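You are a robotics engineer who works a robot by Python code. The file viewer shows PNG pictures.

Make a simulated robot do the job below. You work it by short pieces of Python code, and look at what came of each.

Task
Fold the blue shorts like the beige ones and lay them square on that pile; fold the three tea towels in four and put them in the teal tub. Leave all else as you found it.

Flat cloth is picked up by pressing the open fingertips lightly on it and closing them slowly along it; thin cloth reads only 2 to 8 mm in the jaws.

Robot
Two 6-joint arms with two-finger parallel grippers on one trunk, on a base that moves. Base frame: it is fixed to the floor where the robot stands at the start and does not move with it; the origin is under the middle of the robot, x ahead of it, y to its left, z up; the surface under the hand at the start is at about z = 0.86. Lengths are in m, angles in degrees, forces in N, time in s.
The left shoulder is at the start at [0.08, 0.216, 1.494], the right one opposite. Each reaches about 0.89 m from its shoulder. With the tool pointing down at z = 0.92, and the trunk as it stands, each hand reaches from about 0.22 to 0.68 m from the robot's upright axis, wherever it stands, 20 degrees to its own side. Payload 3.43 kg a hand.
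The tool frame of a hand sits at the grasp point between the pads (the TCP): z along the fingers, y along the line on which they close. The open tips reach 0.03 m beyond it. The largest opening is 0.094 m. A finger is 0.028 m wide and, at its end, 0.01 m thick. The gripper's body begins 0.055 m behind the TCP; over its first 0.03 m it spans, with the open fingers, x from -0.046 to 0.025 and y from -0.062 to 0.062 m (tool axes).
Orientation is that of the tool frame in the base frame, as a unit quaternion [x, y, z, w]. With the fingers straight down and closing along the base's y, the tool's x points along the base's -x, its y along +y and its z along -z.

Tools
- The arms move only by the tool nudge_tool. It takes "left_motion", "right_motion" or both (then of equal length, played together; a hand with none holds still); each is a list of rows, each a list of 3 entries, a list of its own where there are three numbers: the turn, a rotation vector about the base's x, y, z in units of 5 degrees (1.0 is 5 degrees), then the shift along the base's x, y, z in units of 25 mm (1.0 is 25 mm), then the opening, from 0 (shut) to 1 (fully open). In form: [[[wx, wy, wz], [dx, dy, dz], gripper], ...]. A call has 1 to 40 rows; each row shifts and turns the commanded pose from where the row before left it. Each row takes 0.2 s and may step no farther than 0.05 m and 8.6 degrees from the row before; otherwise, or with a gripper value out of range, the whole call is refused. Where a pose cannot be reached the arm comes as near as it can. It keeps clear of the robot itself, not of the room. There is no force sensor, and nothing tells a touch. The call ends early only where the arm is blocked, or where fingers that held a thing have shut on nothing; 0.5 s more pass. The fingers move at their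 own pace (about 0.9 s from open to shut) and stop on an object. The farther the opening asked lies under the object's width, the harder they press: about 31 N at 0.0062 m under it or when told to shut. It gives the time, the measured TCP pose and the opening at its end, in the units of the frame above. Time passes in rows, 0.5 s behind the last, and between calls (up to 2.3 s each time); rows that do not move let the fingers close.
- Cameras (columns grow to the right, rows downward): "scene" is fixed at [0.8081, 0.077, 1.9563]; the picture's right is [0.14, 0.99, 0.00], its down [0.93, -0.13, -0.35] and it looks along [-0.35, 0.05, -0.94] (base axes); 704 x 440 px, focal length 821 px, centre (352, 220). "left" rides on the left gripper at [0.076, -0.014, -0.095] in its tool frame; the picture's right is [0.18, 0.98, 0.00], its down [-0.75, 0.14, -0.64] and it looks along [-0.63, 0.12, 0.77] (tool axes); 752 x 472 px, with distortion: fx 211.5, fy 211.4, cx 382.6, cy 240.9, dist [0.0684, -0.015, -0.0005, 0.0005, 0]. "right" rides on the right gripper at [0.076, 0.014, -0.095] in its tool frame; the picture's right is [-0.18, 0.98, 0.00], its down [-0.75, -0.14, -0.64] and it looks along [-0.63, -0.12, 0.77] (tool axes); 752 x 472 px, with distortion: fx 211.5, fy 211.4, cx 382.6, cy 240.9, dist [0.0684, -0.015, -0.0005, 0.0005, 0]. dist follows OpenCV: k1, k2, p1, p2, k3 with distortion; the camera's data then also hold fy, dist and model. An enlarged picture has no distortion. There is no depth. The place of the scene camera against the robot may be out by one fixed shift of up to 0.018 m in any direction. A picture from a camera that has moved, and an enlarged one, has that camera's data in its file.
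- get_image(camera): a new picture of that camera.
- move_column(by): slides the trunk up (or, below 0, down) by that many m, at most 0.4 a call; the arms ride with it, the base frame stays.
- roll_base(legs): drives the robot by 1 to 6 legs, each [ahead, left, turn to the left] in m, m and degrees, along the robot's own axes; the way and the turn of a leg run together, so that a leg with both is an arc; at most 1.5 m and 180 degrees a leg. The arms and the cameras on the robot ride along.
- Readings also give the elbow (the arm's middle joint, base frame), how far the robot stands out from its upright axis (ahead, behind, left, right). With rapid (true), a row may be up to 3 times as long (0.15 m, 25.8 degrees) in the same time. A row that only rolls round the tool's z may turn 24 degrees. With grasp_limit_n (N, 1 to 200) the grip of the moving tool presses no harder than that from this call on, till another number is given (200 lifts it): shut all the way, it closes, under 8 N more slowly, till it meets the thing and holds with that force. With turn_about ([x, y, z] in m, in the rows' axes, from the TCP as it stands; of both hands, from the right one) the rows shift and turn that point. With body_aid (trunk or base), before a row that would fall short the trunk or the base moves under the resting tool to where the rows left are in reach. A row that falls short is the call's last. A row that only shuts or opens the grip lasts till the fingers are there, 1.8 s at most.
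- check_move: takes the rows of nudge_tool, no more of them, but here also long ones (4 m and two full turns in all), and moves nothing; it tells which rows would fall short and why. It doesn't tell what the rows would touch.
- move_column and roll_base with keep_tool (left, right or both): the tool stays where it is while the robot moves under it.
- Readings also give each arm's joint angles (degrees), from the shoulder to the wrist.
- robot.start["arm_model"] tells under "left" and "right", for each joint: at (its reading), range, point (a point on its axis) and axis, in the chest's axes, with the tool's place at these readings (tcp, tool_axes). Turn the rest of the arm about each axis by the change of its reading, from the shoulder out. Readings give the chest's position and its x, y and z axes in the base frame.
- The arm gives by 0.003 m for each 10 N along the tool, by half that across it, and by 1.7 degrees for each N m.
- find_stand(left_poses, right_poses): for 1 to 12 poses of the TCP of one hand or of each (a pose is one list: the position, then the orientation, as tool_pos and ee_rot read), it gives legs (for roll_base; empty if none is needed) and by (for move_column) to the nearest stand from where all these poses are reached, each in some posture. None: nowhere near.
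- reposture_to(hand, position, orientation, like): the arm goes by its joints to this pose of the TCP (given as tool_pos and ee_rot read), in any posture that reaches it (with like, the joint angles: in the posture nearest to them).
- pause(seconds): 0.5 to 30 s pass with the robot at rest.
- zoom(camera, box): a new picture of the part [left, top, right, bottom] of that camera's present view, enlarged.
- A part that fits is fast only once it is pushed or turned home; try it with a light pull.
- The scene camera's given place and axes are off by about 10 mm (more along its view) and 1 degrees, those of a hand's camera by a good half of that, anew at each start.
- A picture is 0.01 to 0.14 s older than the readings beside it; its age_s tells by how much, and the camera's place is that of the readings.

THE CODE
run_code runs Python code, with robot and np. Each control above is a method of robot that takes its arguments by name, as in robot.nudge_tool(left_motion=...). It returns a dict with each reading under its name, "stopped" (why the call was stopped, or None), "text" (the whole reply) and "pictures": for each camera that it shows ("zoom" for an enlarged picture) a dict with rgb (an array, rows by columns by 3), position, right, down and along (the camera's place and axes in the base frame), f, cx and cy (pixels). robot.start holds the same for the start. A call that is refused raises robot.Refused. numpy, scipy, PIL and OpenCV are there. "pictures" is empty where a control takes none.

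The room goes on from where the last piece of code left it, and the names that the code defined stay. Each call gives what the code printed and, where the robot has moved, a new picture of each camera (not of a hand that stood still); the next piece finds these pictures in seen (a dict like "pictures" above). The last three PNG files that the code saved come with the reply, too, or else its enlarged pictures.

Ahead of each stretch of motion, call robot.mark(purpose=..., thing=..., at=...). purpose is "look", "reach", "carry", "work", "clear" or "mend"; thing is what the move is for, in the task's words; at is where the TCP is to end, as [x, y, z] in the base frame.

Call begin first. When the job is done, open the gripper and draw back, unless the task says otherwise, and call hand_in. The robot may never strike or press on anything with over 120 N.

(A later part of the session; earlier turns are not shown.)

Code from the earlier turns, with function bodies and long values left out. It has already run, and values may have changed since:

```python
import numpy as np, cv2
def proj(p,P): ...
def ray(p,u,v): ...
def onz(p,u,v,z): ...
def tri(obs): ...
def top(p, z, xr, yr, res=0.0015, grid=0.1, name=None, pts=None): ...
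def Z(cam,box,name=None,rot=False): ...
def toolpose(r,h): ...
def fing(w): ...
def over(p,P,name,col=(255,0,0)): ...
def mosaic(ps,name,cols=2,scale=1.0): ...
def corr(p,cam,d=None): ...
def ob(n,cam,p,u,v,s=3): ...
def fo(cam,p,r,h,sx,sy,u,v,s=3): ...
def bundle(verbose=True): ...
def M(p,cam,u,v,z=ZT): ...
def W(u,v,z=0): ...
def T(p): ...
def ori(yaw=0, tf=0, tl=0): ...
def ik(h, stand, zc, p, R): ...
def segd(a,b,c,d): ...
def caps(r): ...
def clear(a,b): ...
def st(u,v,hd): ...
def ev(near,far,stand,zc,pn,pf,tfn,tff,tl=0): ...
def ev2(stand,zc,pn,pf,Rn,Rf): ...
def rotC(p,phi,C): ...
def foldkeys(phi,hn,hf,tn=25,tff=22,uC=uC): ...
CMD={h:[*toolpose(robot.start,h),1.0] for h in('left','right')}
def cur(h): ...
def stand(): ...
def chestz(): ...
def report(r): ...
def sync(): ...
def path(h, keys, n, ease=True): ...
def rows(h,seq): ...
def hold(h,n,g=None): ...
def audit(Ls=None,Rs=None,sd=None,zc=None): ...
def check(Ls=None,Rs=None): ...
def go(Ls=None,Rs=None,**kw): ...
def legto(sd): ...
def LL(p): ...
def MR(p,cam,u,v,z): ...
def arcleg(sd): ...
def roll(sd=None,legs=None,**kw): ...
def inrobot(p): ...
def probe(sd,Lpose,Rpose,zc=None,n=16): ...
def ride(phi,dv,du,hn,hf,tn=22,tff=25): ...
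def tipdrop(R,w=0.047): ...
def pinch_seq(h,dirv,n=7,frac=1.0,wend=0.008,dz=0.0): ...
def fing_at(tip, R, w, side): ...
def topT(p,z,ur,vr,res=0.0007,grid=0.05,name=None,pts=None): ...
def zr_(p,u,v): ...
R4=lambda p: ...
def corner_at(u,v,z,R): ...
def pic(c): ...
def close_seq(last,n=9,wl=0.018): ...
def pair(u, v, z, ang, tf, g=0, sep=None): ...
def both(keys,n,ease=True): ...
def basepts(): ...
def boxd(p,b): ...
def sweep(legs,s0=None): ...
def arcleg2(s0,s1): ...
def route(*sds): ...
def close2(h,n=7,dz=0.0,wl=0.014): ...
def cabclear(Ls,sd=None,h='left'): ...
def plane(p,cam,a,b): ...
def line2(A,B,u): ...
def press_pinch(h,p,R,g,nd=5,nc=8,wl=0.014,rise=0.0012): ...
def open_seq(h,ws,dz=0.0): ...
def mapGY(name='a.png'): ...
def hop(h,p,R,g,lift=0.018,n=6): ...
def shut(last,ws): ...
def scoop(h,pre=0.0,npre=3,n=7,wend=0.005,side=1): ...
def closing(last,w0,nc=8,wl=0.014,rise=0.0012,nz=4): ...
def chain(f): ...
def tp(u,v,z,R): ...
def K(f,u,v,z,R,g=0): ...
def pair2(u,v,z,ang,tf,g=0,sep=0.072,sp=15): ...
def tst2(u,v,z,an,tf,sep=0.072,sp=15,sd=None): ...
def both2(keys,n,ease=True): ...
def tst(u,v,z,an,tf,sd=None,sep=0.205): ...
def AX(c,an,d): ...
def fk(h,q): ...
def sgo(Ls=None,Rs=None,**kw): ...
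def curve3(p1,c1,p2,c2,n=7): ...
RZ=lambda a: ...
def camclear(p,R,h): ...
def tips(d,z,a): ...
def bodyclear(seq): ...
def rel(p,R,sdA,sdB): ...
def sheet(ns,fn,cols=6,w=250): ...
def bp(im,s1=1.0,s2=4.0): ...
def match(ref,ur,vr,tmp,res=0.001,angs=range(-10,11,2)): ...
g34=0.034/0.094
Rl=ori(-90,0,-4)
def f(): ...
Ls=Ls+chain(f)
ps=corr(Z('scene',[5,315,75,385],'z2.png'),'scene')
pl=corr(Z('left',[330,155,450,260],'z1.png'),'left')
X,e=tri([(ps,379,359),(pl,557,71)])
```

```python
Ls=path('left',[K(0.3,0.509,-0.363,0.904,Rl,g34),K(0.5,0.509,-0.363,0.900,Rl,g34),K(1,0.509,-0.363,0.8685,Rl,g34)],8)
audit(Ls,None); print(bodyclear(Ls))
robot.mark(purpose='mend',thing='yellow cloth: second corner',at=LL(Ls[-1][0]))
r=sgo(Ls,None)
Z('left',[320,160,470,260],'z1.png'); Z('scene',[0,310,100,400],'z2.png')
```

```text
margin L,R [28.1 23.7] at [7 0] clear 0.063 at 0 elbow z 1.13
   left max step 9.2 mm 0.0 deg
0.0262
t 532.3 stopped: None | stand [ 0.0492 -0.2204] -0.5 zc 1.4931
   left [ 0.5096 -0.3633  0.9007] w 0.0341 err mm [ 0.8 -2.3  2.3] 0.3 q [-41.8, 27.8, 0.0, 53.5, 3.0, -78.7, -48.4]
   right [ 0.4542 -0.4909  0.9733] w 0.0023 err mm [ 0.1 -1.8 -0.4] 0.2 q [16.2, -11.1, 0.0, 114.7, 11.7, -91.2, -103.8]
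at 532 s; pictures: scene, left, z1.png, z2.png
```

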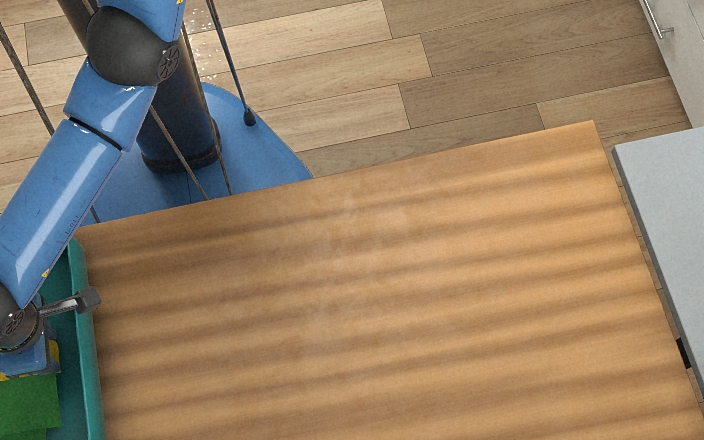

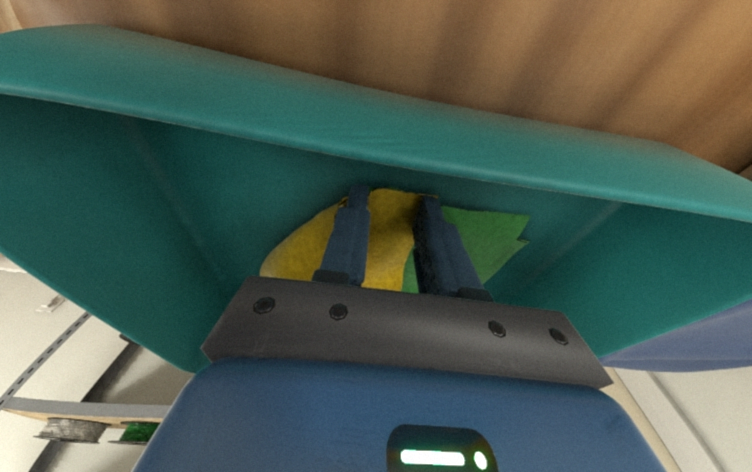

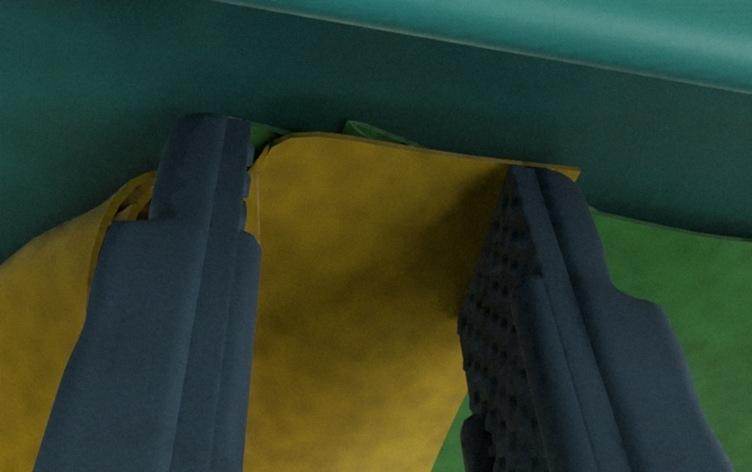

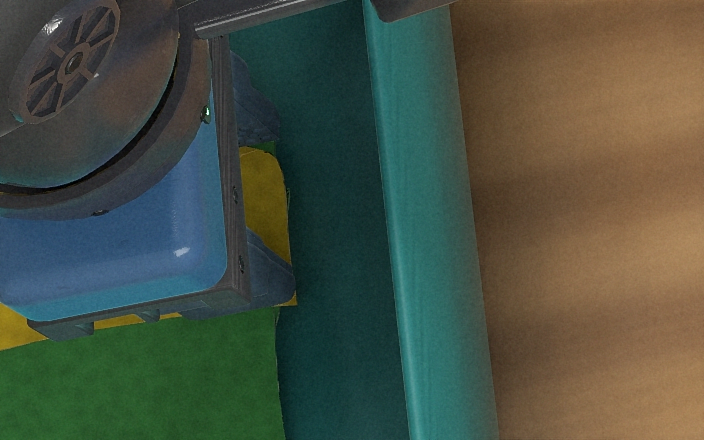

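```python
Ls=closing(CMD['left'],0.034,nc=6,rise=0.0006)[1:]
def f():
    CMD['left']=list(Ls[-1])
    return path('left',[K(1,0.507,-0.366,0.905,Rl,0)],4)
Ls=Ls+chain(f)
robot.mark(purpose='mend',thing='yellow cloth: pinch second corner',at=LL(Ls[-1][0]))
r=sgo(Ls,None)
Z('left',[290,150,490,280],'z1.png'); Z('scene',[0,260,120,440],'z2.png')
```

```text
t 536.8 stopped: None | stand [ 0.0493 -0.2204] -0.5 zc 1.493
   left [ 0.5076 -0.3652  0.9363] w 0.0 err mm [ 0.7 -1.2  1.4] 0.1 q [-42.2, 26.0, 0.0, 63.1, 2.9, -86.3, -47.3]
   right [ 0.4547 -0.4913  0.973 ] w 0.0023 err mm [ 0.7 -2.2 -0.7] 0.2 q [16.2, -11.1, 0.0, 114.8, 11.7, -91.3, -103.8]
at 537 s; pictures: scene, left, z1.png, z2.png
```

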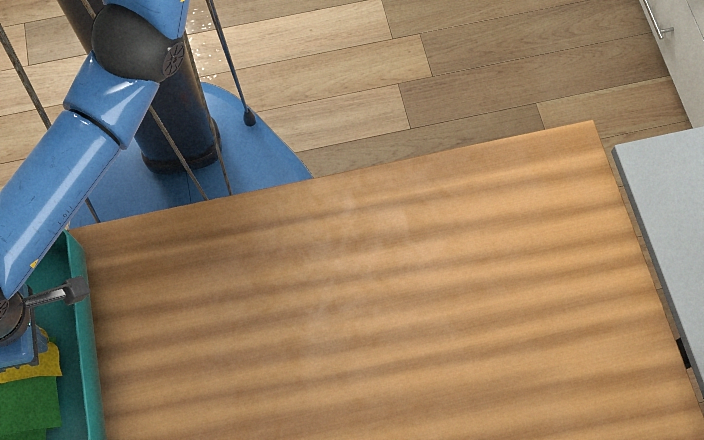

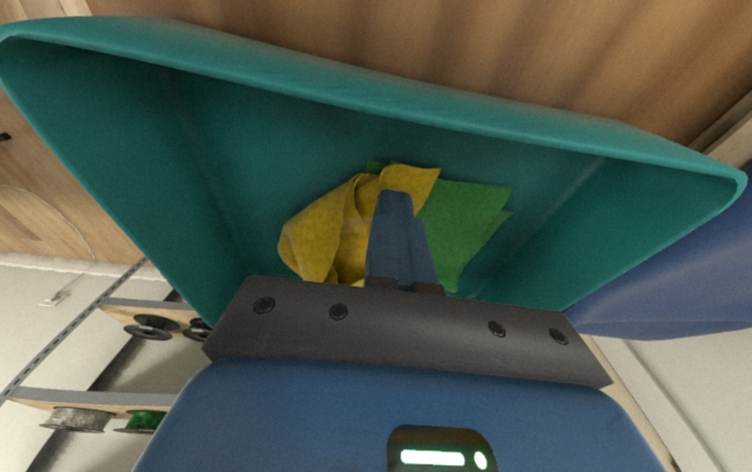

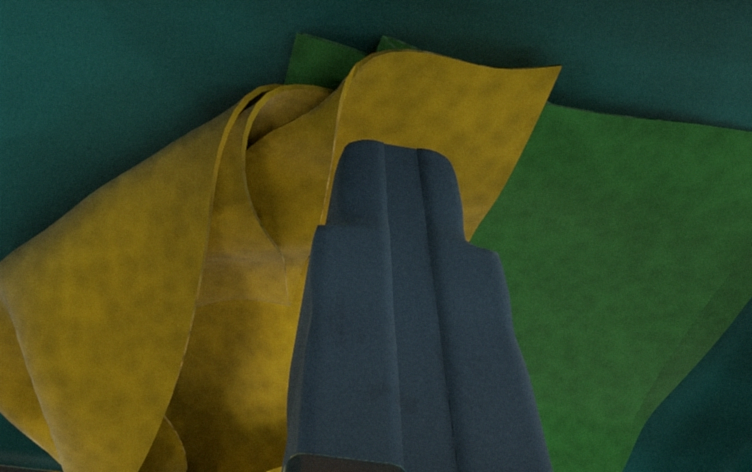

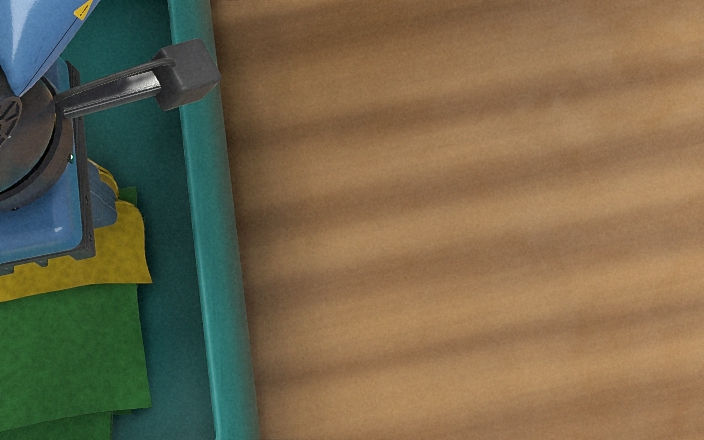

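```python
ps=corr(pic('scene'),'scene'); pl=corr(pic('left'),'left')
topT(pl,0.872,(0.46,0.58),(-0.44,-0.32),0.00025,0.02,'t1.png')
Rl2=ori(0,0,0)
Ls=path('left',[K(0.5,0.512,-0.374,0.912,ori(-45,0,-2),g34),K(0.95,0.517,-0.378,0.905,Rl2,g34),K(1,0.517,-0.378,0.902,Rl2,g34)],12,ease=False)
def f():
    CMD['left']=list(Ls[-1])
    return path('left',[K(1,0.517,-0.378,0.869,Rl2,g34)],4)
Ls=Ls+chain(f)
audit(Ls,None); print(bodyclear(Ls),min(camclear(p,R,'left') for p,R,g in Ls))
```

```text
margin L,R [16.1 23.7] at [15  0] clear 0.021 at 8 elbow z 1.13
   left max step 9.8 mm 10.9 deg
0.0187 0.038
at 537 s; pictures: t1.png
```

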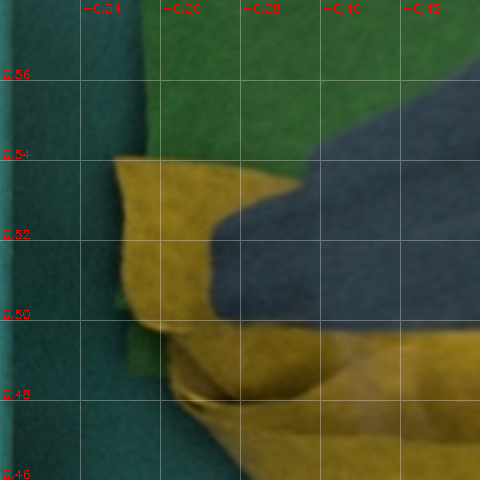

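```python
Rl2=ori(-10,0,0)
Ls=path('left',[K(0.5,0.514,-0.368,0.91,ori(-50,0,-2),g34),K(1,0.519,-0.377,0.895,Rl2,g34)],10,ease=False)
def f():
    CMD['left']=list(Ls[-1])
    return path('left',[K(1,0.519,-0.377,0.8688,Rl2,g34)],4)
Ls=Ls+chain(f)
audit(Ls,None); print(bodyclear(Ls),min(camclear(p,R,'left') for p,R,g in Ls))
robot.mark(purpose='mend',thing='yellow cloth: second corner',at=LL(Ls[-1][0]))
r=sgo(Ls,None)
Z('left',[290,150,490,280],'z1.png'); Z('scene',[0,310,100,400],'z2.png')
```

```text
margin L,R [15.6 23.7] at [13  0] clear 0.021 at 13 elbow z 1.13
   left max step 7.8 mm 8.0 deg
0.0178 0.038
t 539.9 stopped: None | stand [ 0.0493 -0.2204] -0.5 zc 1.493
   left [ 0.5202 -0.3793  0.9008] w 0.0341 err mm [ 1.4 -2.1  2. ] 0.4 q [-43.4, 35.1, 0.0, 41.0, 0.2, -76.3, 33.8]
   right [ 0.4547 -0.4913  0.9731] w 0.0023 err mm [ 0.7 -2.2 -0.6] 0.2 q [16.2, -11.1, 0.0, 114.8, 11.7, -91.2, -103.8]
at 540 s; pictures: scene, left, z1.png, z2.png
```

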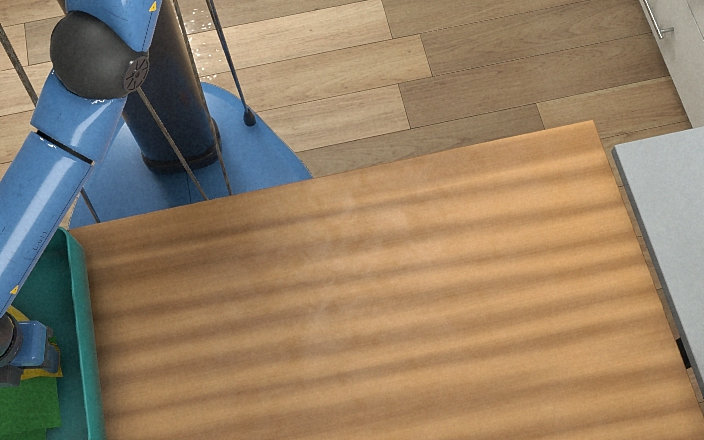

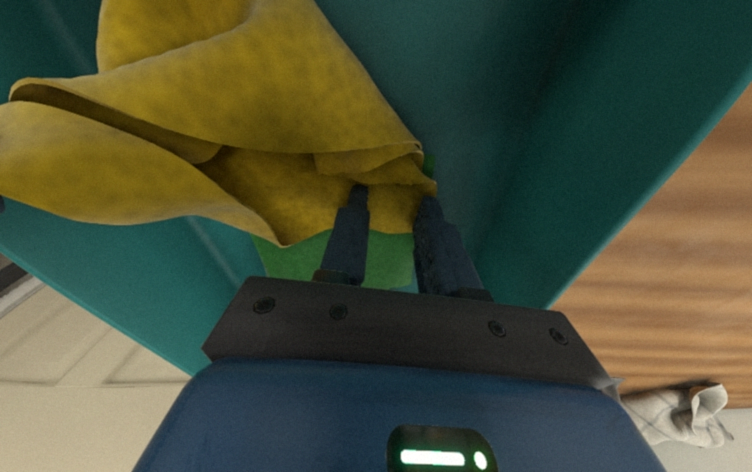

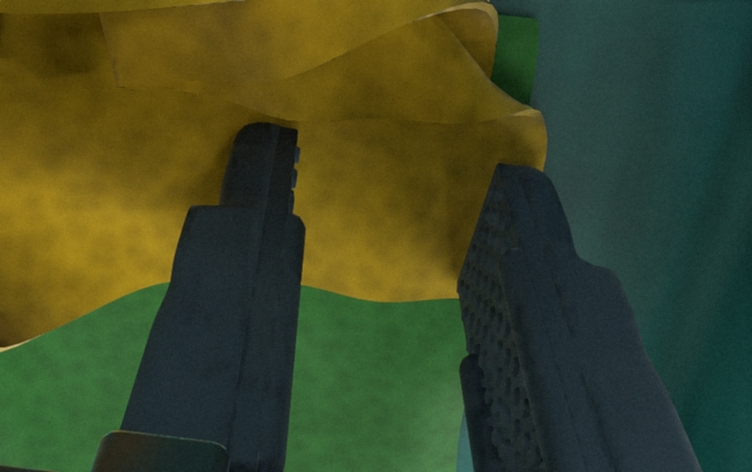

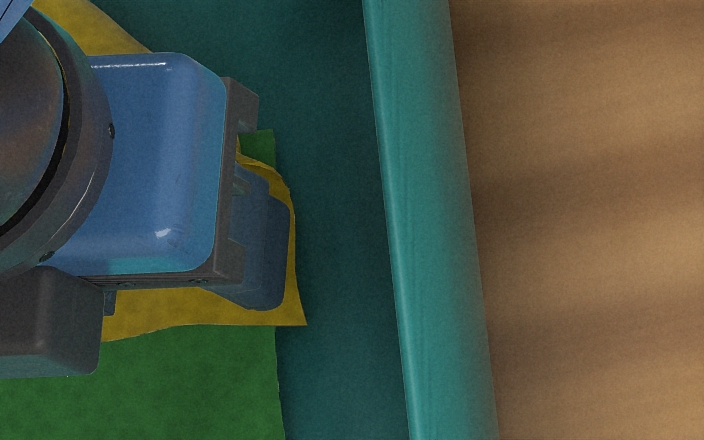

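```python
Ls=closing(CMD['left'],0.034,nc=8,rise=0.0006)[1:]
robot.mark(purpose='mend',thing='yellow cloth: pinch second corner',at=LL(Ls[-1][0]))
r=sgo(Ls,None)
Z('left',[290,150,490,280],'z1.png')
```

```text
t 547.9 stopped: None | stand [ 0.0493 -0.2204] -0.5 zc 1.493
   left [ 0.5198 -0.3786  0.9015] w 0.0073 err mm [ 1.  -1.5  2.1] 0.1 q [-43.4, 34.9, 0.0, 41.6, 0.1, -76.5, 33.8]
   right [ 0.4544 -0.491   0.9732] w 0.0023 err mm [ 0.3 -1.9 -0.5] 0.2 q [16.2, -11.1, 0.0, 114.7, 11.7, -91.2, -103.8]
at 548 s; pictures: scene, left, z1.png
```

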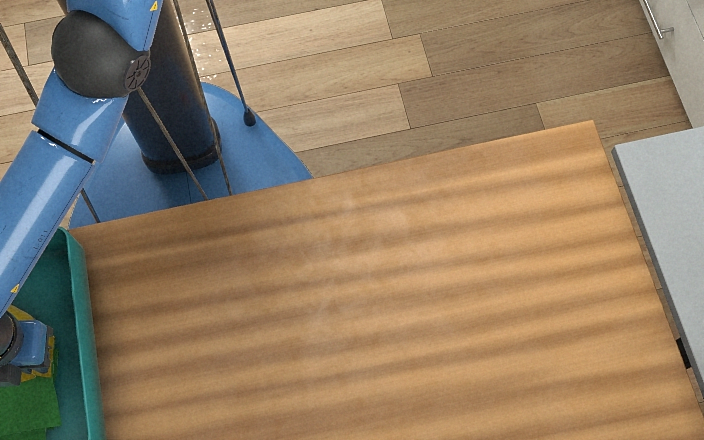

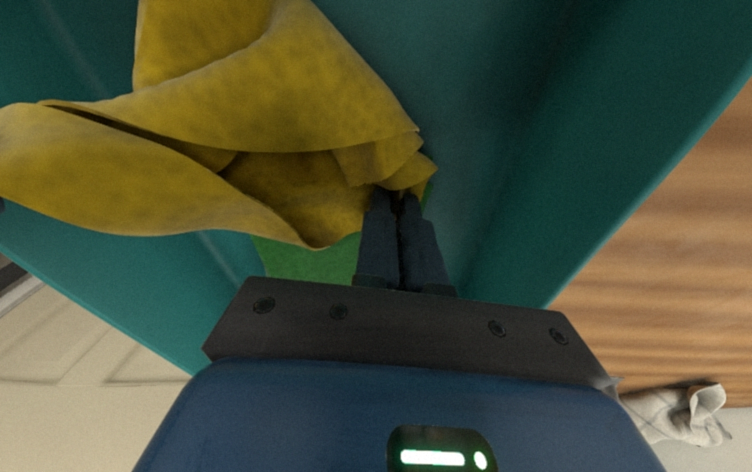

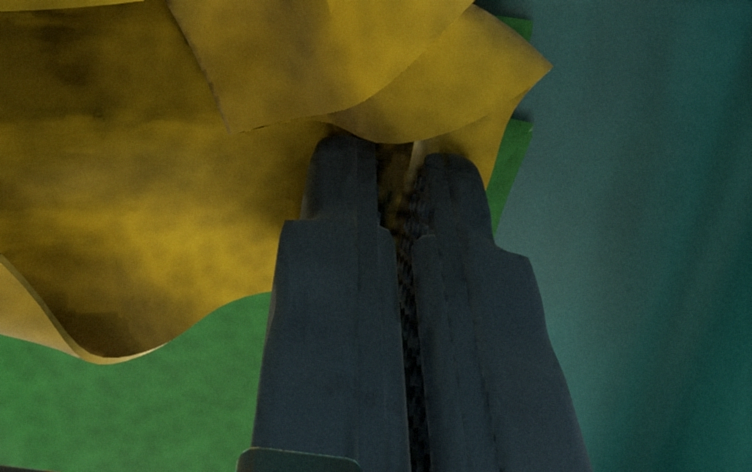

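```python
Ls=path('left',[K(1,0.517,-0.374,0.90,Rl2,0)],4)
robot.mark(purpose='mend',thing='yellow cloth: lift second corner',at=LL(Ls[-1][0]))
r=sgo(Ls,None)
Z('left',[290,150,490,280],'z1.png'); Z('scene',[0,260,120,440],'z2.png')
```

```text
t 549.1 stopped: None | stand [ 0.0493 -0.2204] -0.5 zc 1.493
   left [ 0.5176 -0.3755  0.9305] w 0.007 err mm [ 0.8 -1.4  0.5] 0.1 q [-43.3, 31.4, 0.0, 53.1, 0.1, -84.5, 33.8]
   right [ 0.4547 -0.4913  0.9731] w 0.0023 err mm [ 0.7 -2.2 -0.6] 0.2 q [16.2, -11.1, 0.0, 114.8, 11.7, -91.3, -103.8]
at 549 s; pictures: scene, left, z1.png, z2.png
```

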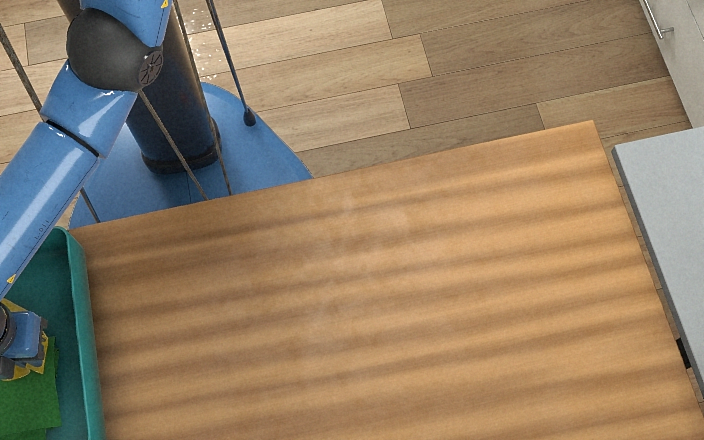

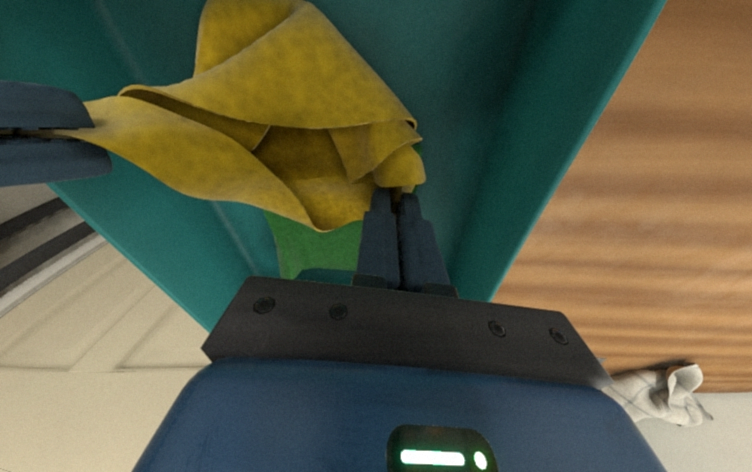

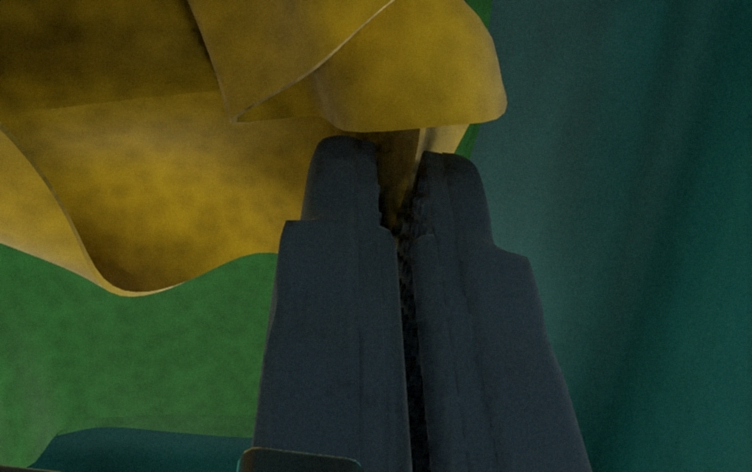

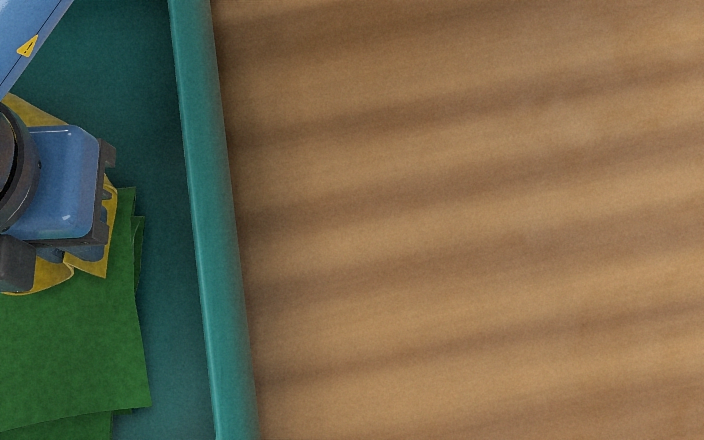

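```python
RLy=lambda tf:ori(-8,tf,0)
Ls=path('left',[K(0.3,0.52,-0.345,1.02,RLy(10)),K(0.62,0.54,-0.29,1.17,RLy(28)),K(1,0.55,-0.13,1.19,RLy(33))],20)
Rs=path('right',[K(0.3,0.495,-0.485,1.04,ori(90,20,4)),K(0.62,0.54,-0.465,1.17,ori(90,31,0)),K(1,0.55,-0.312,1.19,ori(90,33,0))],20)
audit(Ls,Rs)
tip=lambda s:s[0]+s[1].apply([0,0,0.03])
print([round(float(np.linalg.norm(tip(a)-tip(b))),3) for a,b in zip(Ls,Rs)])
```

```text
margin L,R [0.5 0.8] at [13 17] clear 0.026 at 2 elbow z 1.129
   left max step 36.9 mm 4.2 deg
   right max step 32.3 mm 2.8 deg
[0.132, 0.132, 0.132, 0.134, 0.137, 0.14, 0.145, 0.15, 0.156, 0.162, 0.169, 0.175, 0.181, 0.184, 0.185, 0.185, 0.184, 0.184, 0.183, 0.182]
at 549 s; pictures: none, as the robot has not moved
```

```python
tipof=lambda s:s[0]+s[1].apply([0,0,0.03])
Ls=path('left',[K(0.3,0.525,-0.335,1.02,RZ(-8)*RLy(16)),K(0.62,0.55,-0.29,1.165,RZ(-14)*RLy(42)),K(1,0.56,-0.13,1.18,RLy(45))],20)
Rs=path('right',[K(0.3,0.50,-0.485,1.04,ori(90,26,4)),K(0.62,0.55,-0.465,1.165,ori(90,43,0)),K(1,0.56,-0.312,1.18,ori(90,45,0))],20)
audit(Ls,Rs)
print([round(float(np.linalg.norm(tipof(a)-tipof(b))),3) for a,b in zip(Ls,Rs)])
```

```text
margin L,R [11.   6.7] at [19 13] clear 0.029 at 0 elbow z 1.129
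   left max step 35.0 mm 6.5 deg
   right max step 31.2 mm 4.3 deg
[0.133, 0.135, 0.137, 0.141, 0.145, 0.149, 0.155, 0.159, 0.163, 0.167, 0.17, 0.175, 0.18, 0.182, 0.183, 0.183, 0.183, 0.183, 0.182, 0.182]
at 549 s; pictures: none, as the robot has not moved
```

```python
robot.mark(purpose='mend',thing='yellow cloth: lift out of the tub and spread',at=LL(Ls[-1][0]))
r=sgo(Ls,Rs)
```

```text
t 553.6 stopped: None | stand [ 0.0493 -0.2204] -0.5 zc 1.493
   left [ 0.5395 -0.1312  1.2016] w 0.0068 err mm [ 0.8 -1.1  0.4] 0.2 q [-25.3, 2.6, 0.0, 136.2, -18.1, -96.6, 8.8]
   right [ 0.5388 -0.3138  1.2011] w 0.0023 err mm [ 0.1 -1.8 -0.1] 0.1 q [-25.4, 2.6, 0.0, 136.0, -17.3, -96.0, -73.7]
at 554 s; pictures: scene, right, left
```

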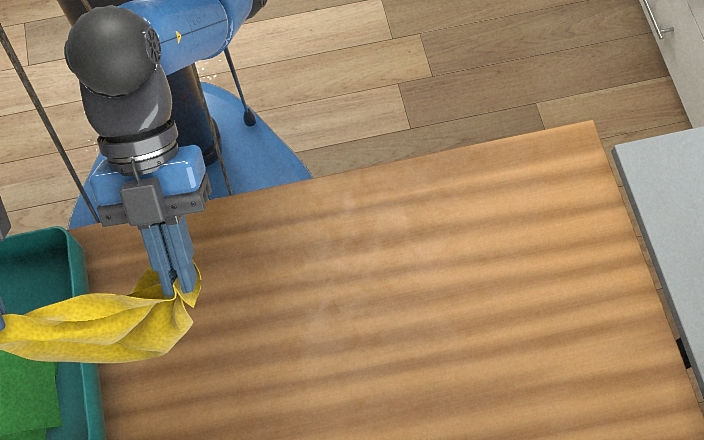

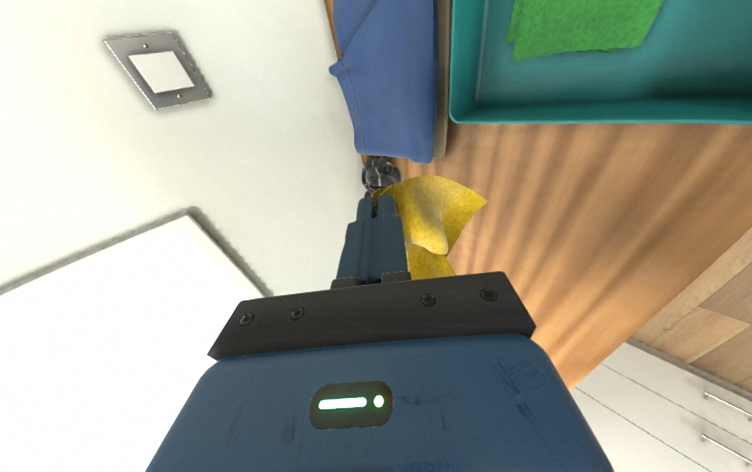

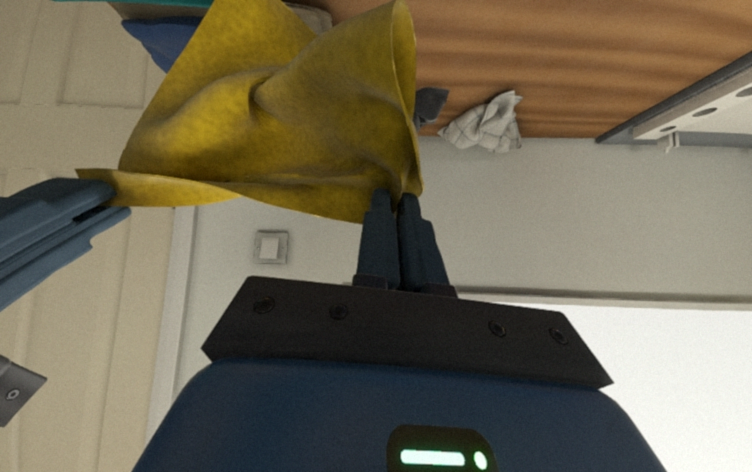

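```python
Z('left',[60,0,460,250],'z1.png',rot=True); Z('scene',[0,240,230,385],'z2.png'); Z('right',[340,150,540,290],'z3.png')
```

```text
at 554 s; pictures: z1.png, z2.png, z3.png
```

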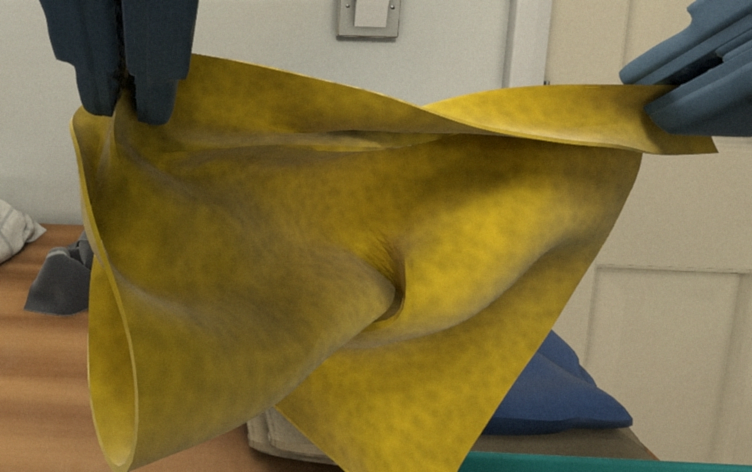

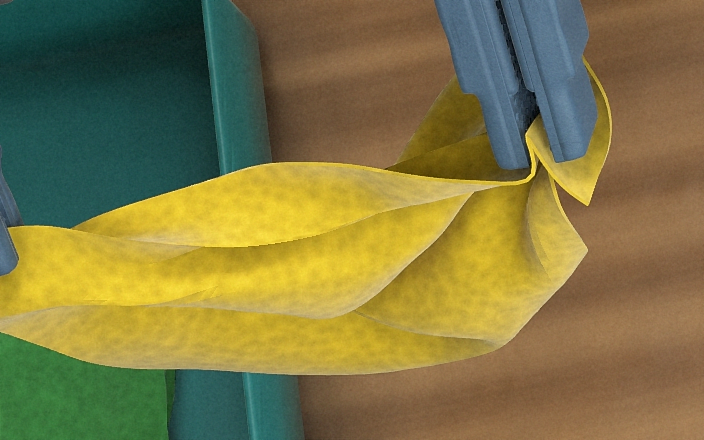

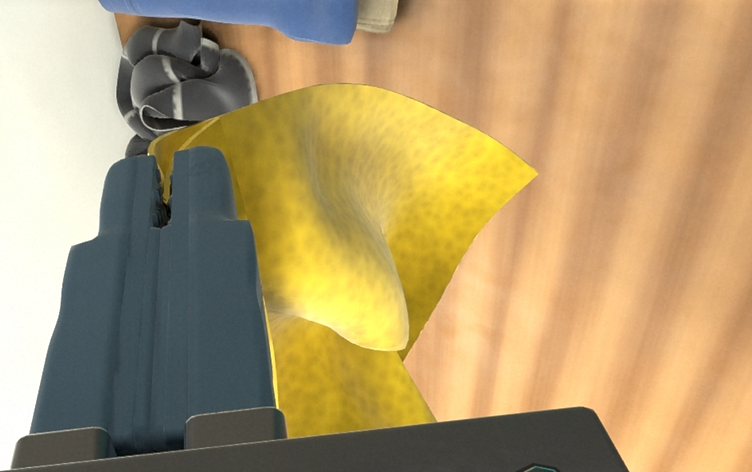

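```python
sd1=st(0.045,0.06,0)
legs=route(sd1); print(sweep(legs))
robot.mark(purpose='mend',thing='yellow cloth: carry toward the counter',at=LL(rel(*CMD['right'][:2],stand(),sd1)[0]))
r=roll(legs=legs)
print(T(tipof(CMD['left'])),T(tipof(CMD['right'])))
```

```text
{'legR': 0.095, 'legL': 0.096, 'cab': 0.675}
legs [[-0.006, 0.28, 0.5]]
t 556.4 stopped: None | stand [0.0468 0.0622] 0.1 zc 1.493
   left [0.535  0.1528 1.2017] w 0.0068 err mm [0. 0. 0.] 0.0 q [-25.3, 2.6, 0.0, 136.1, -18.2, -96.6, 8.8]
   right [ 0.5357 -0.0295  1.2006] w 0.0023 err mm [0. 0. 0.] 0.0 q [-25.3, 2.5, 0.0, 135.9, -17.2, -95.9, -73.7]
[0.5561 0.1531 1.1804] [ 0.5569 -0.0292  1.1794]
at 557 s; pictures: scene, right, left
```

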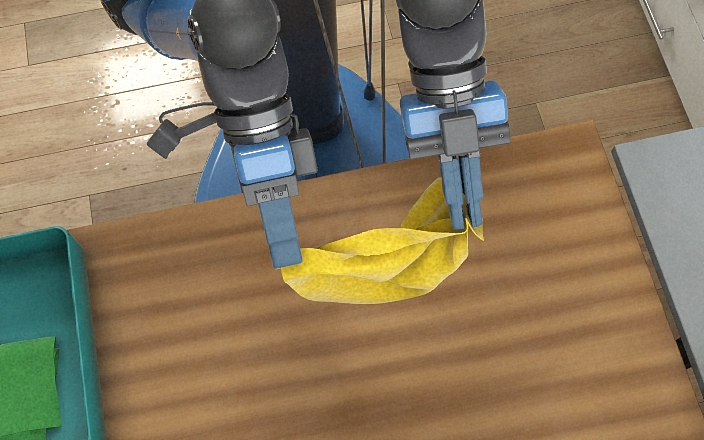

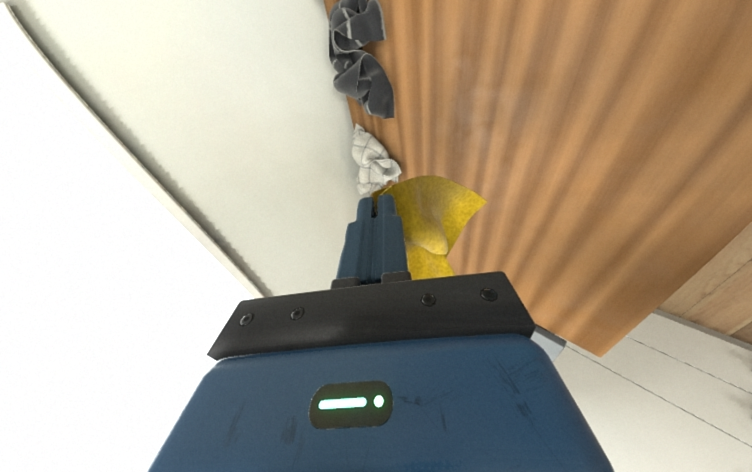

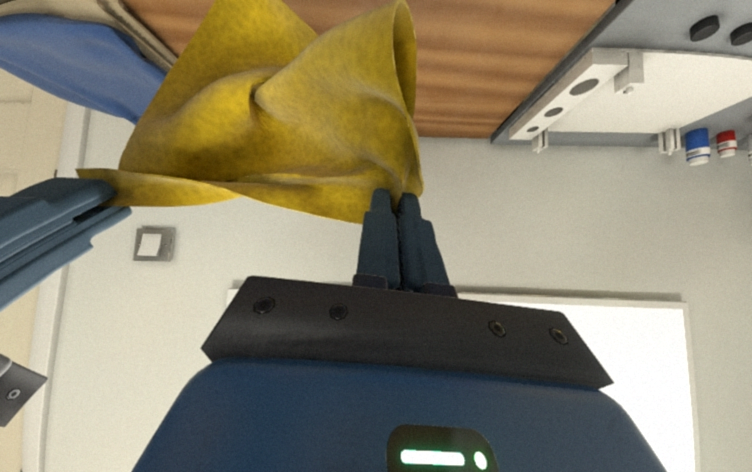

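```python
Rpre=RZ(-55)*ori(0,62,0)
pL,RL_,_=CMD['left']
g50=0.05/0.094
Ls=[(pL,RL_,g34)]*2
def f():
    CMD['left']=list(Ls[-1])
    return path('left',[K(0.25,0.545,0.185,1.185,RZ(-10)*RLy(47),g50),K(1,0.53,0.17,1.05,Rpre,g50)],12)
Ls=Ls+chain(f)
Rs=path('right',[K(1,0.58,-0.03,1.235,ori(90,52,0))],14)
audit(Ls,Rs)
robot.mark(purpose='mend',thing='yellow cloth: free the doubled corner and reach for the single one',at=LL(Ls[-1][0]))
r=sgo(Ls,Rs)
```

```text
margin L,R [5.3 9.1] at [ 5 13] clear 0.054 at 0 elbow z 1.129
   left max step 23.6 mm 5.9 deg
   right max step 5.0 mm 0.6 deg
t 560.5 stopped: None | stand [0.0467 0.0625] 0.1 zc 1.493
   left [0.5145 0.1928 1.0638] w 0.0502 err mm [-0.4  1.1 -0.3] 0.3 q [12.6, -10.4, 0.0, 112.5, 57.0, -76.5, -68.0]
   right [ 0.5568 -0.0273  1.2537] w 0.0023 err mm [0.2 2.8 0.2] 0.3 q [-25.3, 7.9, 0.0, 137.8, -19.8, -96.2, -76.1]
at 561 s; pictures: scene, right, left
```

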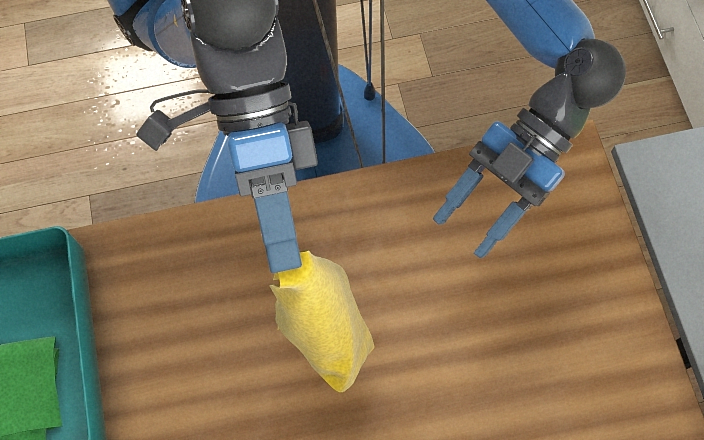

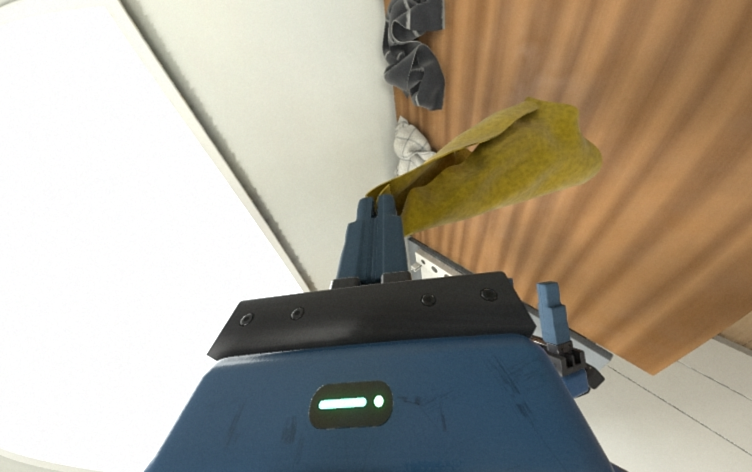

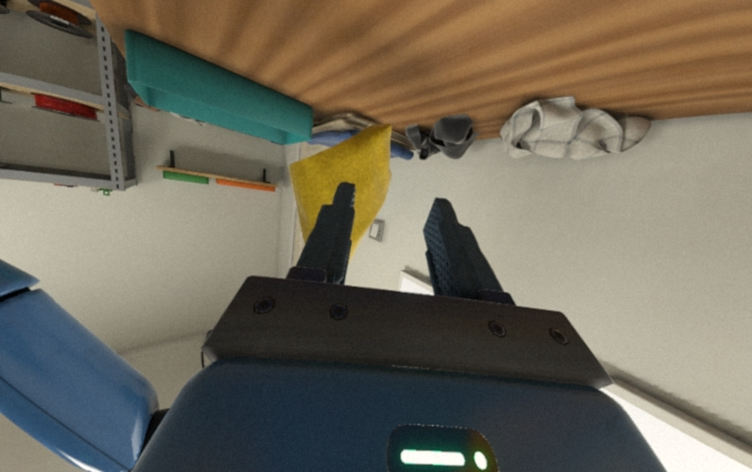

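```python
ps=corr(Z('scene',[210,235,440,400],'z2.png'),'scene'); pl=corr(Z('left',[240,110,460,270],'z1.png',rot=True),'left'); pr=corr(Z('right',[350,70,630,250],'z3.png'),'right')
```

```text
at 565 s; pictures: z2.png, z1.png, z3.png
```

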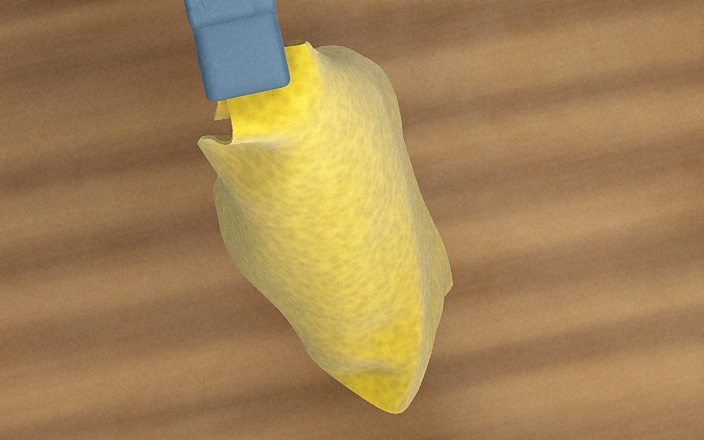

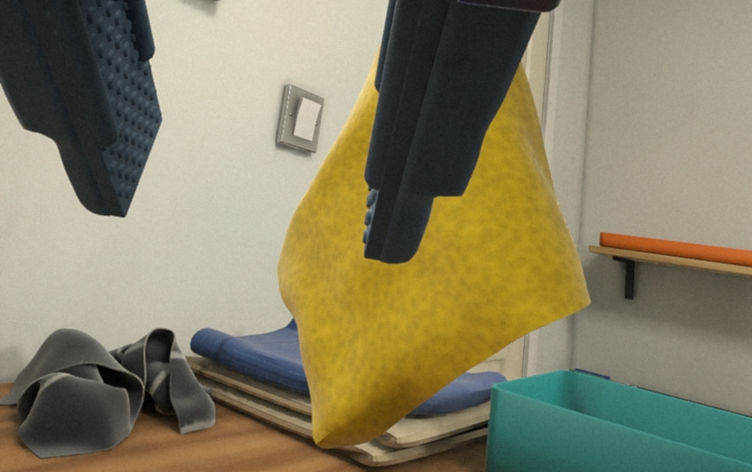

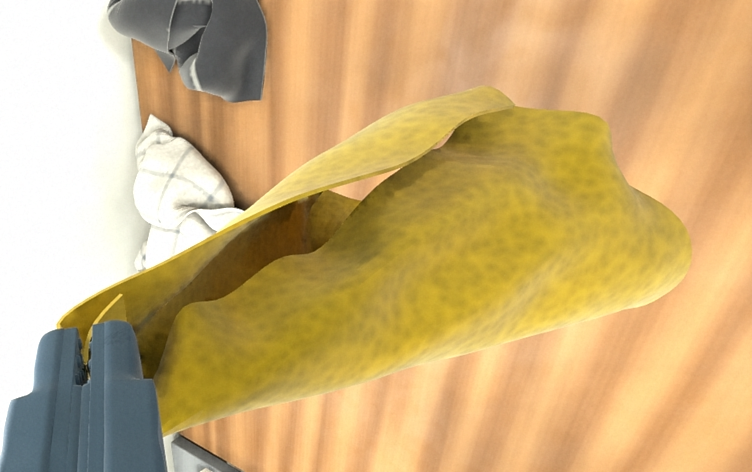

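```python
print({k:(v if k not in('pictures','text','arm_model') else '...') for k,v in robot.start.items()})
sd=stand(); zc=chestz()
res=[]
for a in(30,45,60,75,90):
  for tl in(45,55):
    for (u,v) in[(0.55,-0.05),(0.6,-0.05),(0.55,-0.12),(0.6,-0.12),(0.65,-0.1),(0.6,-0.2)]:
      for yaw in(180,165,150):
        R=RZ(-a)*ori(yaw,tl,0); b=ik('right',sd,zc,tp(u,v,1.215,R),R)
        res.append((round(b['m'],1),a,tl,u,v,yaw,b['q'].round(0).tolist()))
for x in sorted(res,reverse=True)[:25]: print(x)
print(robot.start['text'][:3000])
```

```text
{'stopped': None, 'text': '...', 'time': 0.0, 'left_tool_pos': [0.4889, 0.4156, 1.0596], 'left_ee_rot': [0.0, 1.0, 0.001, 0.001], 'left_grip_width': 0.0941, 'left_joint angles': [26.1, 18.7, 0.0, 96.6, 0.0, -115.2, -26.1], 'left_elbow': [0.216, 0.282, 1.163], 'right_tool_pos': [0.4509, -0.0949, 1.0079], 'right_ee_rot': [0.0, 1.0, 0.0, 0.0], 'right_grip_width': 0.0941, 'right_joint angles': [-18.0, 6.7, 0.0, 103.5, 0.0, -110.2, 18.0], 'right_elbow': [0.155, -0.191, 1.138], 'trunk travel left (down, up)': [-0.825, 0.015], 'robot x, y, heading': [-0.002, 0.001, 0.1], 'stands out': [0.54, 0.33, 0.48, 0.3], 'chest position': [0.0003, 0.0001, 1.4937], 'chest axes': [[1.0, 0.0, -0.0002], [0.0, 1.0, -0.0001], [0.0002, 0.0001, 1.0]], 'pictures': '...', 'arm_model': '...'}
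(np.float64(22.4), 30, 55, 0.65, -0.1, 180, [-23.0, 16.0, 0.0, 119.0, -41.0, -93.0, -145.0])
(np.float64(22.4), 30, 55, 0.65, -0.1, 165, [-23.0, 16.0, 0.0, 119.0, -41.0, -93.0, -130.0])
(np.float64(22.4), 30, 55, 0.65, -0.1, 150, [-23.0, 16.0, 0.0, 119.0, -41.0, -93.0, -115.0])
(np.float64(18.1), 30, 55, 0.6, -0.12, 180, [-23.0, 9.0, 0.0, 129.0, -41.0, -95.0, -147.0])
(np.float64(18.1), 30, 55, 0.6, -0.12, 165, [-23.0, 9.0, 0.0, 129.0, -41.0, -95.0, -132.0])
(np.float64(18.1), 30, 55, 0.6, -0.12, 150, [-23.0, 9.0, 0.0, 129.0, -41.0, -95.0, -117.0])
(np.float64(17.3), 45, 55, 0.6, -0.2, 180, [-15.0, 11.0, 0.0, 126.0, -46.0, -98.0, -143.0])
(np.float64(17.3), 45, 55, 0.6, -0.2, 165, [-15.0, 11.0, 0.0, 126.0, -46.0, -98.0, -128.0])
(np.float64(17.3), 45, 55, 0.6, -0.2, 150, [-15.0, 11.0, 0.0, 126.0, -46.0, -98.0, -113.0])
(np.float64(16.3), 30, 55, 0.6, -0.05, 180, [-33.0, 13.0, 0.0, 123.0, -48.0, -99.0, -141.0])
(np.float64(16.3), 30, 55, 0.6, -0.05, 165, [-33.0, 13.0, 0.0, 123.0, -48.0, -99.0, -126.0])
(np.float64(16.3), 30, 55, 0.6, -0.05, 150, [-33.0, 13.0, 0.0, 123.0, -48.0, -99.0, -111.0])
(np.float64(14.9), 45, 55, 0.65, -0.1, 180, [-26.0, 21.0, 0.0, 110.0, -52.0, -100.0, -134.0])
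(np.float64(14.9), 45, 55, 0.65, -0.1, 165, [-26.0, 21.0, 0.0, 110.0, -52.0, -100.0, -119.0])
(np.float64(14.9), 45, 55, 0.65, -0.1, 150, [-26.0, 21.0, 0.0, 110.0, -52.0, -100.0, -104.0])
(np.float64(14.1), 30, 55, 0.6, -0.2, 180, [-9.0, 6.0, 0.0, 133.0, -31.0, -91.0, -155.0])
(np.float64(14.1), 30, 55, 0.6, -0.2, 165, [-9.0, 6.0, 0.0, 133.0, -31.0, -91.0, -140.0])
(np.float64(14.1), 30, 55, 0.6, -0.2, 150, [-9.0, 6.0, 0.0, 133.0, -31.0, -91.0, -125.0])
(np.float64(12.4), 30, 55, 0.55, -0.05, 180, [-38.0, 8.0, 0.0, 130.0, -51.0, -103.0, -140.0])
(np.float64(12.4), 30, 55, 0.55, -0.05, 165, [-38.0, 8.0, 0.0, 130.0, -51.0, -103.0, -125.0])
(np.float64(12.4), 30, 55, 0.55, -0.05, 150, [-38.0, 8.0, 0.0, 130.0, -51.0, -103.0, -110.0])
(np.float64(12.1), 45, 55, 0.6, -0.12, 180, [-27.0, 14.0, 0.0, 121.0, -53.0, -103.0, -136.0])
(np.float64(12.1), 45, 55, 0.6, -0.12, 165, [-27.0, 14.0, 0.0, 121.0, -53.0, -103.0, -121.0])
(np.float64(12.1), 45, 55, 0.6, -0.12, 150, [-27.0, 14.0, 0.0, 121.0, -53.0, -103.0, -106.0])
(np.float64(12.0), 30, 45, 0.65, -0.1, 180, [-20.0, 21.0, 0.0, 117.0, -34.0, -103.0, -149.0])
time: 0.0
left_tool_pos: [0.4889, 0.4156, 1.0596]
left_ee_rot: [0.0, 1.0, 0.001, 0.001]
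left_grip_width: 0.0941
left_joint angles: [26.1, 18.7, 0.0, 96.6, 0.0, -115.2, -26.1]
left_elbow: [0.216, 0.282, 1.163]
right_tool_pos: [0.4509, -0.0949, 1.0079]
right_ee_rot: [0.0, 1.0, 0.0, 0.0]
right_grip_width: 0.0941
right_joint angles: [-18.0, 6.7, 0.0, 103.5, 0.0, -110.2, 18.0]
right_elbow: [0.155, -0.191, 1.138]
trunk travel left (down, up): [-0.825, 0.015]
robot x, y, heading: [-0.002, 0.001, 0.1]
stands out: [0.54, 0.33, 0.48, 0.3]
chest position: [0.0003, 0.0001, 1.4937]
chest axes: [[1.0, 0.0, -0.0002], [0.0, 1.0, -0.0001], [0.0002, 0.0001, 1.0]]
at 565 s; pictures: none, as the robot has not moved
```

```python
Rh=RZ(-38)*ori(165,54,0)
Rs=path('right',[K(1,0.61,-0.06,1.225,Rh)],11)
audit(None,Rs)
robot.mark(purpose='mend',thing='yellow cloth: present its corner to the left hand',at=LL(Rs[-1][0]))
r=sgo(None,Rs)
robot.pause(seconds=0.8)
ps=corr(Z('scene',[170,235,420,420],'z2.png'),'scene'); pl=corr(Z('left',[240,110,460,270],'z1.png',rot=True),'left')
```

```text
margin L,R [34.9 10. ] at [0 0] clear 0.203 at 10 elbow z 1.13
   right max step 4.4 mm 6.7 deg
t 568.6 stopped: None | stand [0.0468 0.0625] 0.1 zc 1.493
   left [0.5144 0.193  1.0638] w 0.0502 err mm [-0.5  1.3 -0.3] 0.3 q [12.6, -10.4, 0.0, 112.5, 57.0, -76.5, -68.0]
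   right [ 0.5912 -0.043   1.2433] w 0.0023 err mm [0.1 2.1 0.7] 0.3 q [-32.5, 18.1, 0.0, 118.2, -51.5, -103.6, -123.0]
at 570 s; pictures: scene, right, z2.png, z1.png
```

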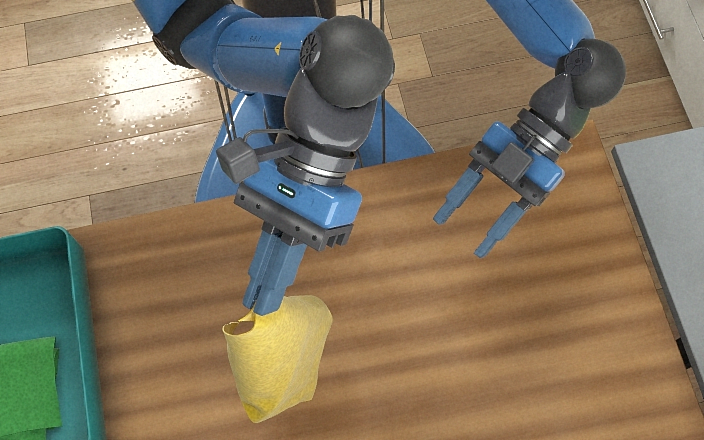

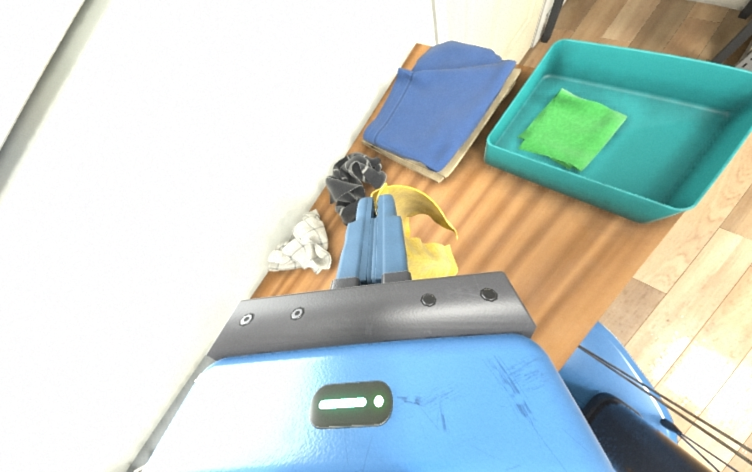

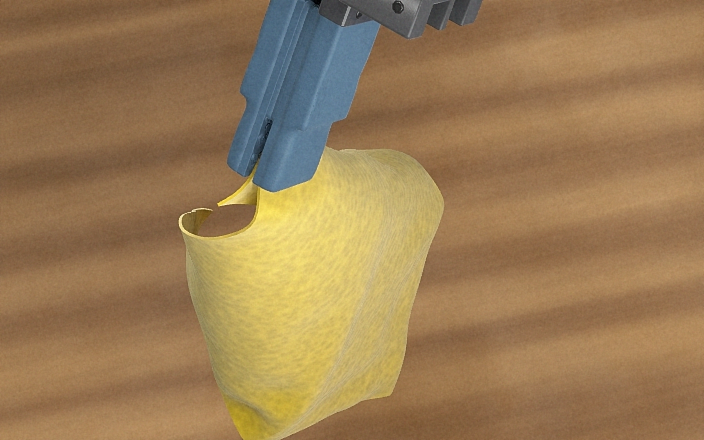

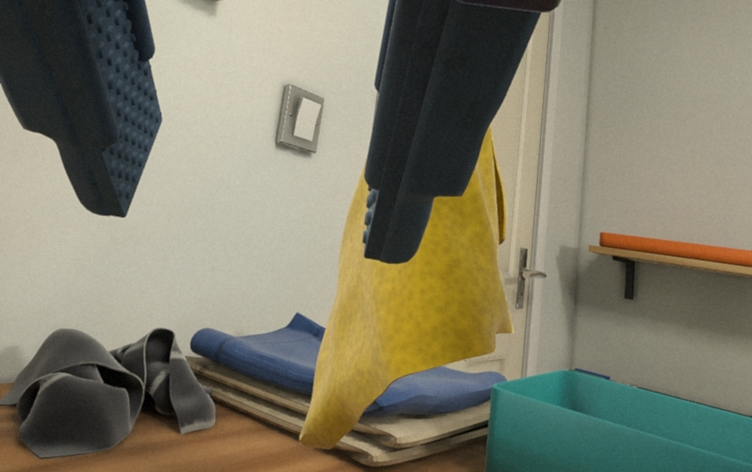

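```python
Rs=path('right',[K(0.5,0.60,-0.05,1.228,RZ(-30)*ori(90,53,0)),K(1,0.60,-0.04,1.228,RZ(-22)*ori(15,52,0))],20,ease=False)
audit(None,Rs)
robot.mark(purpose='mend',thing='yellow cloth: present its corner to the left hand',at=LL(Rs[-1][0]))
r=sgo(None,Rs)
robot.pause(seconds=0.8)
ps=corr(Z('scene',[170,235,420,420],'z2.png'),'scene'); pl=corr(Z('left',[240,110,460,270],'z1.png',rot=True),'left')
```

```text
margin L,R [34.8 11.7] at [0 0] clear 0.194 at 13 elbow z 1.13
   right max step 1.9 mm 7.1 deg
t 574.7 stopped: None | stand [0.0468 0.0625] 0.1 zc 1.493
   left [0.5143 0.1928 1.0638] w 0.0502 err mm [-0.6  1.1 -0.3] 0.3 q [12.6, -10.4, 0.0, 112.5, 57.0, -76.5, -68.0]
   right [ 0.5785 -0.0291  1.2467] w 0.0023 err mm [0.2 2.1 0.2] 0.2 q [-31.5, 14.0, 0.0, 126.8, -40.0, -100.2, 16.2]
at 576 s; pictures: scene, right, z2.png, z1.png
```

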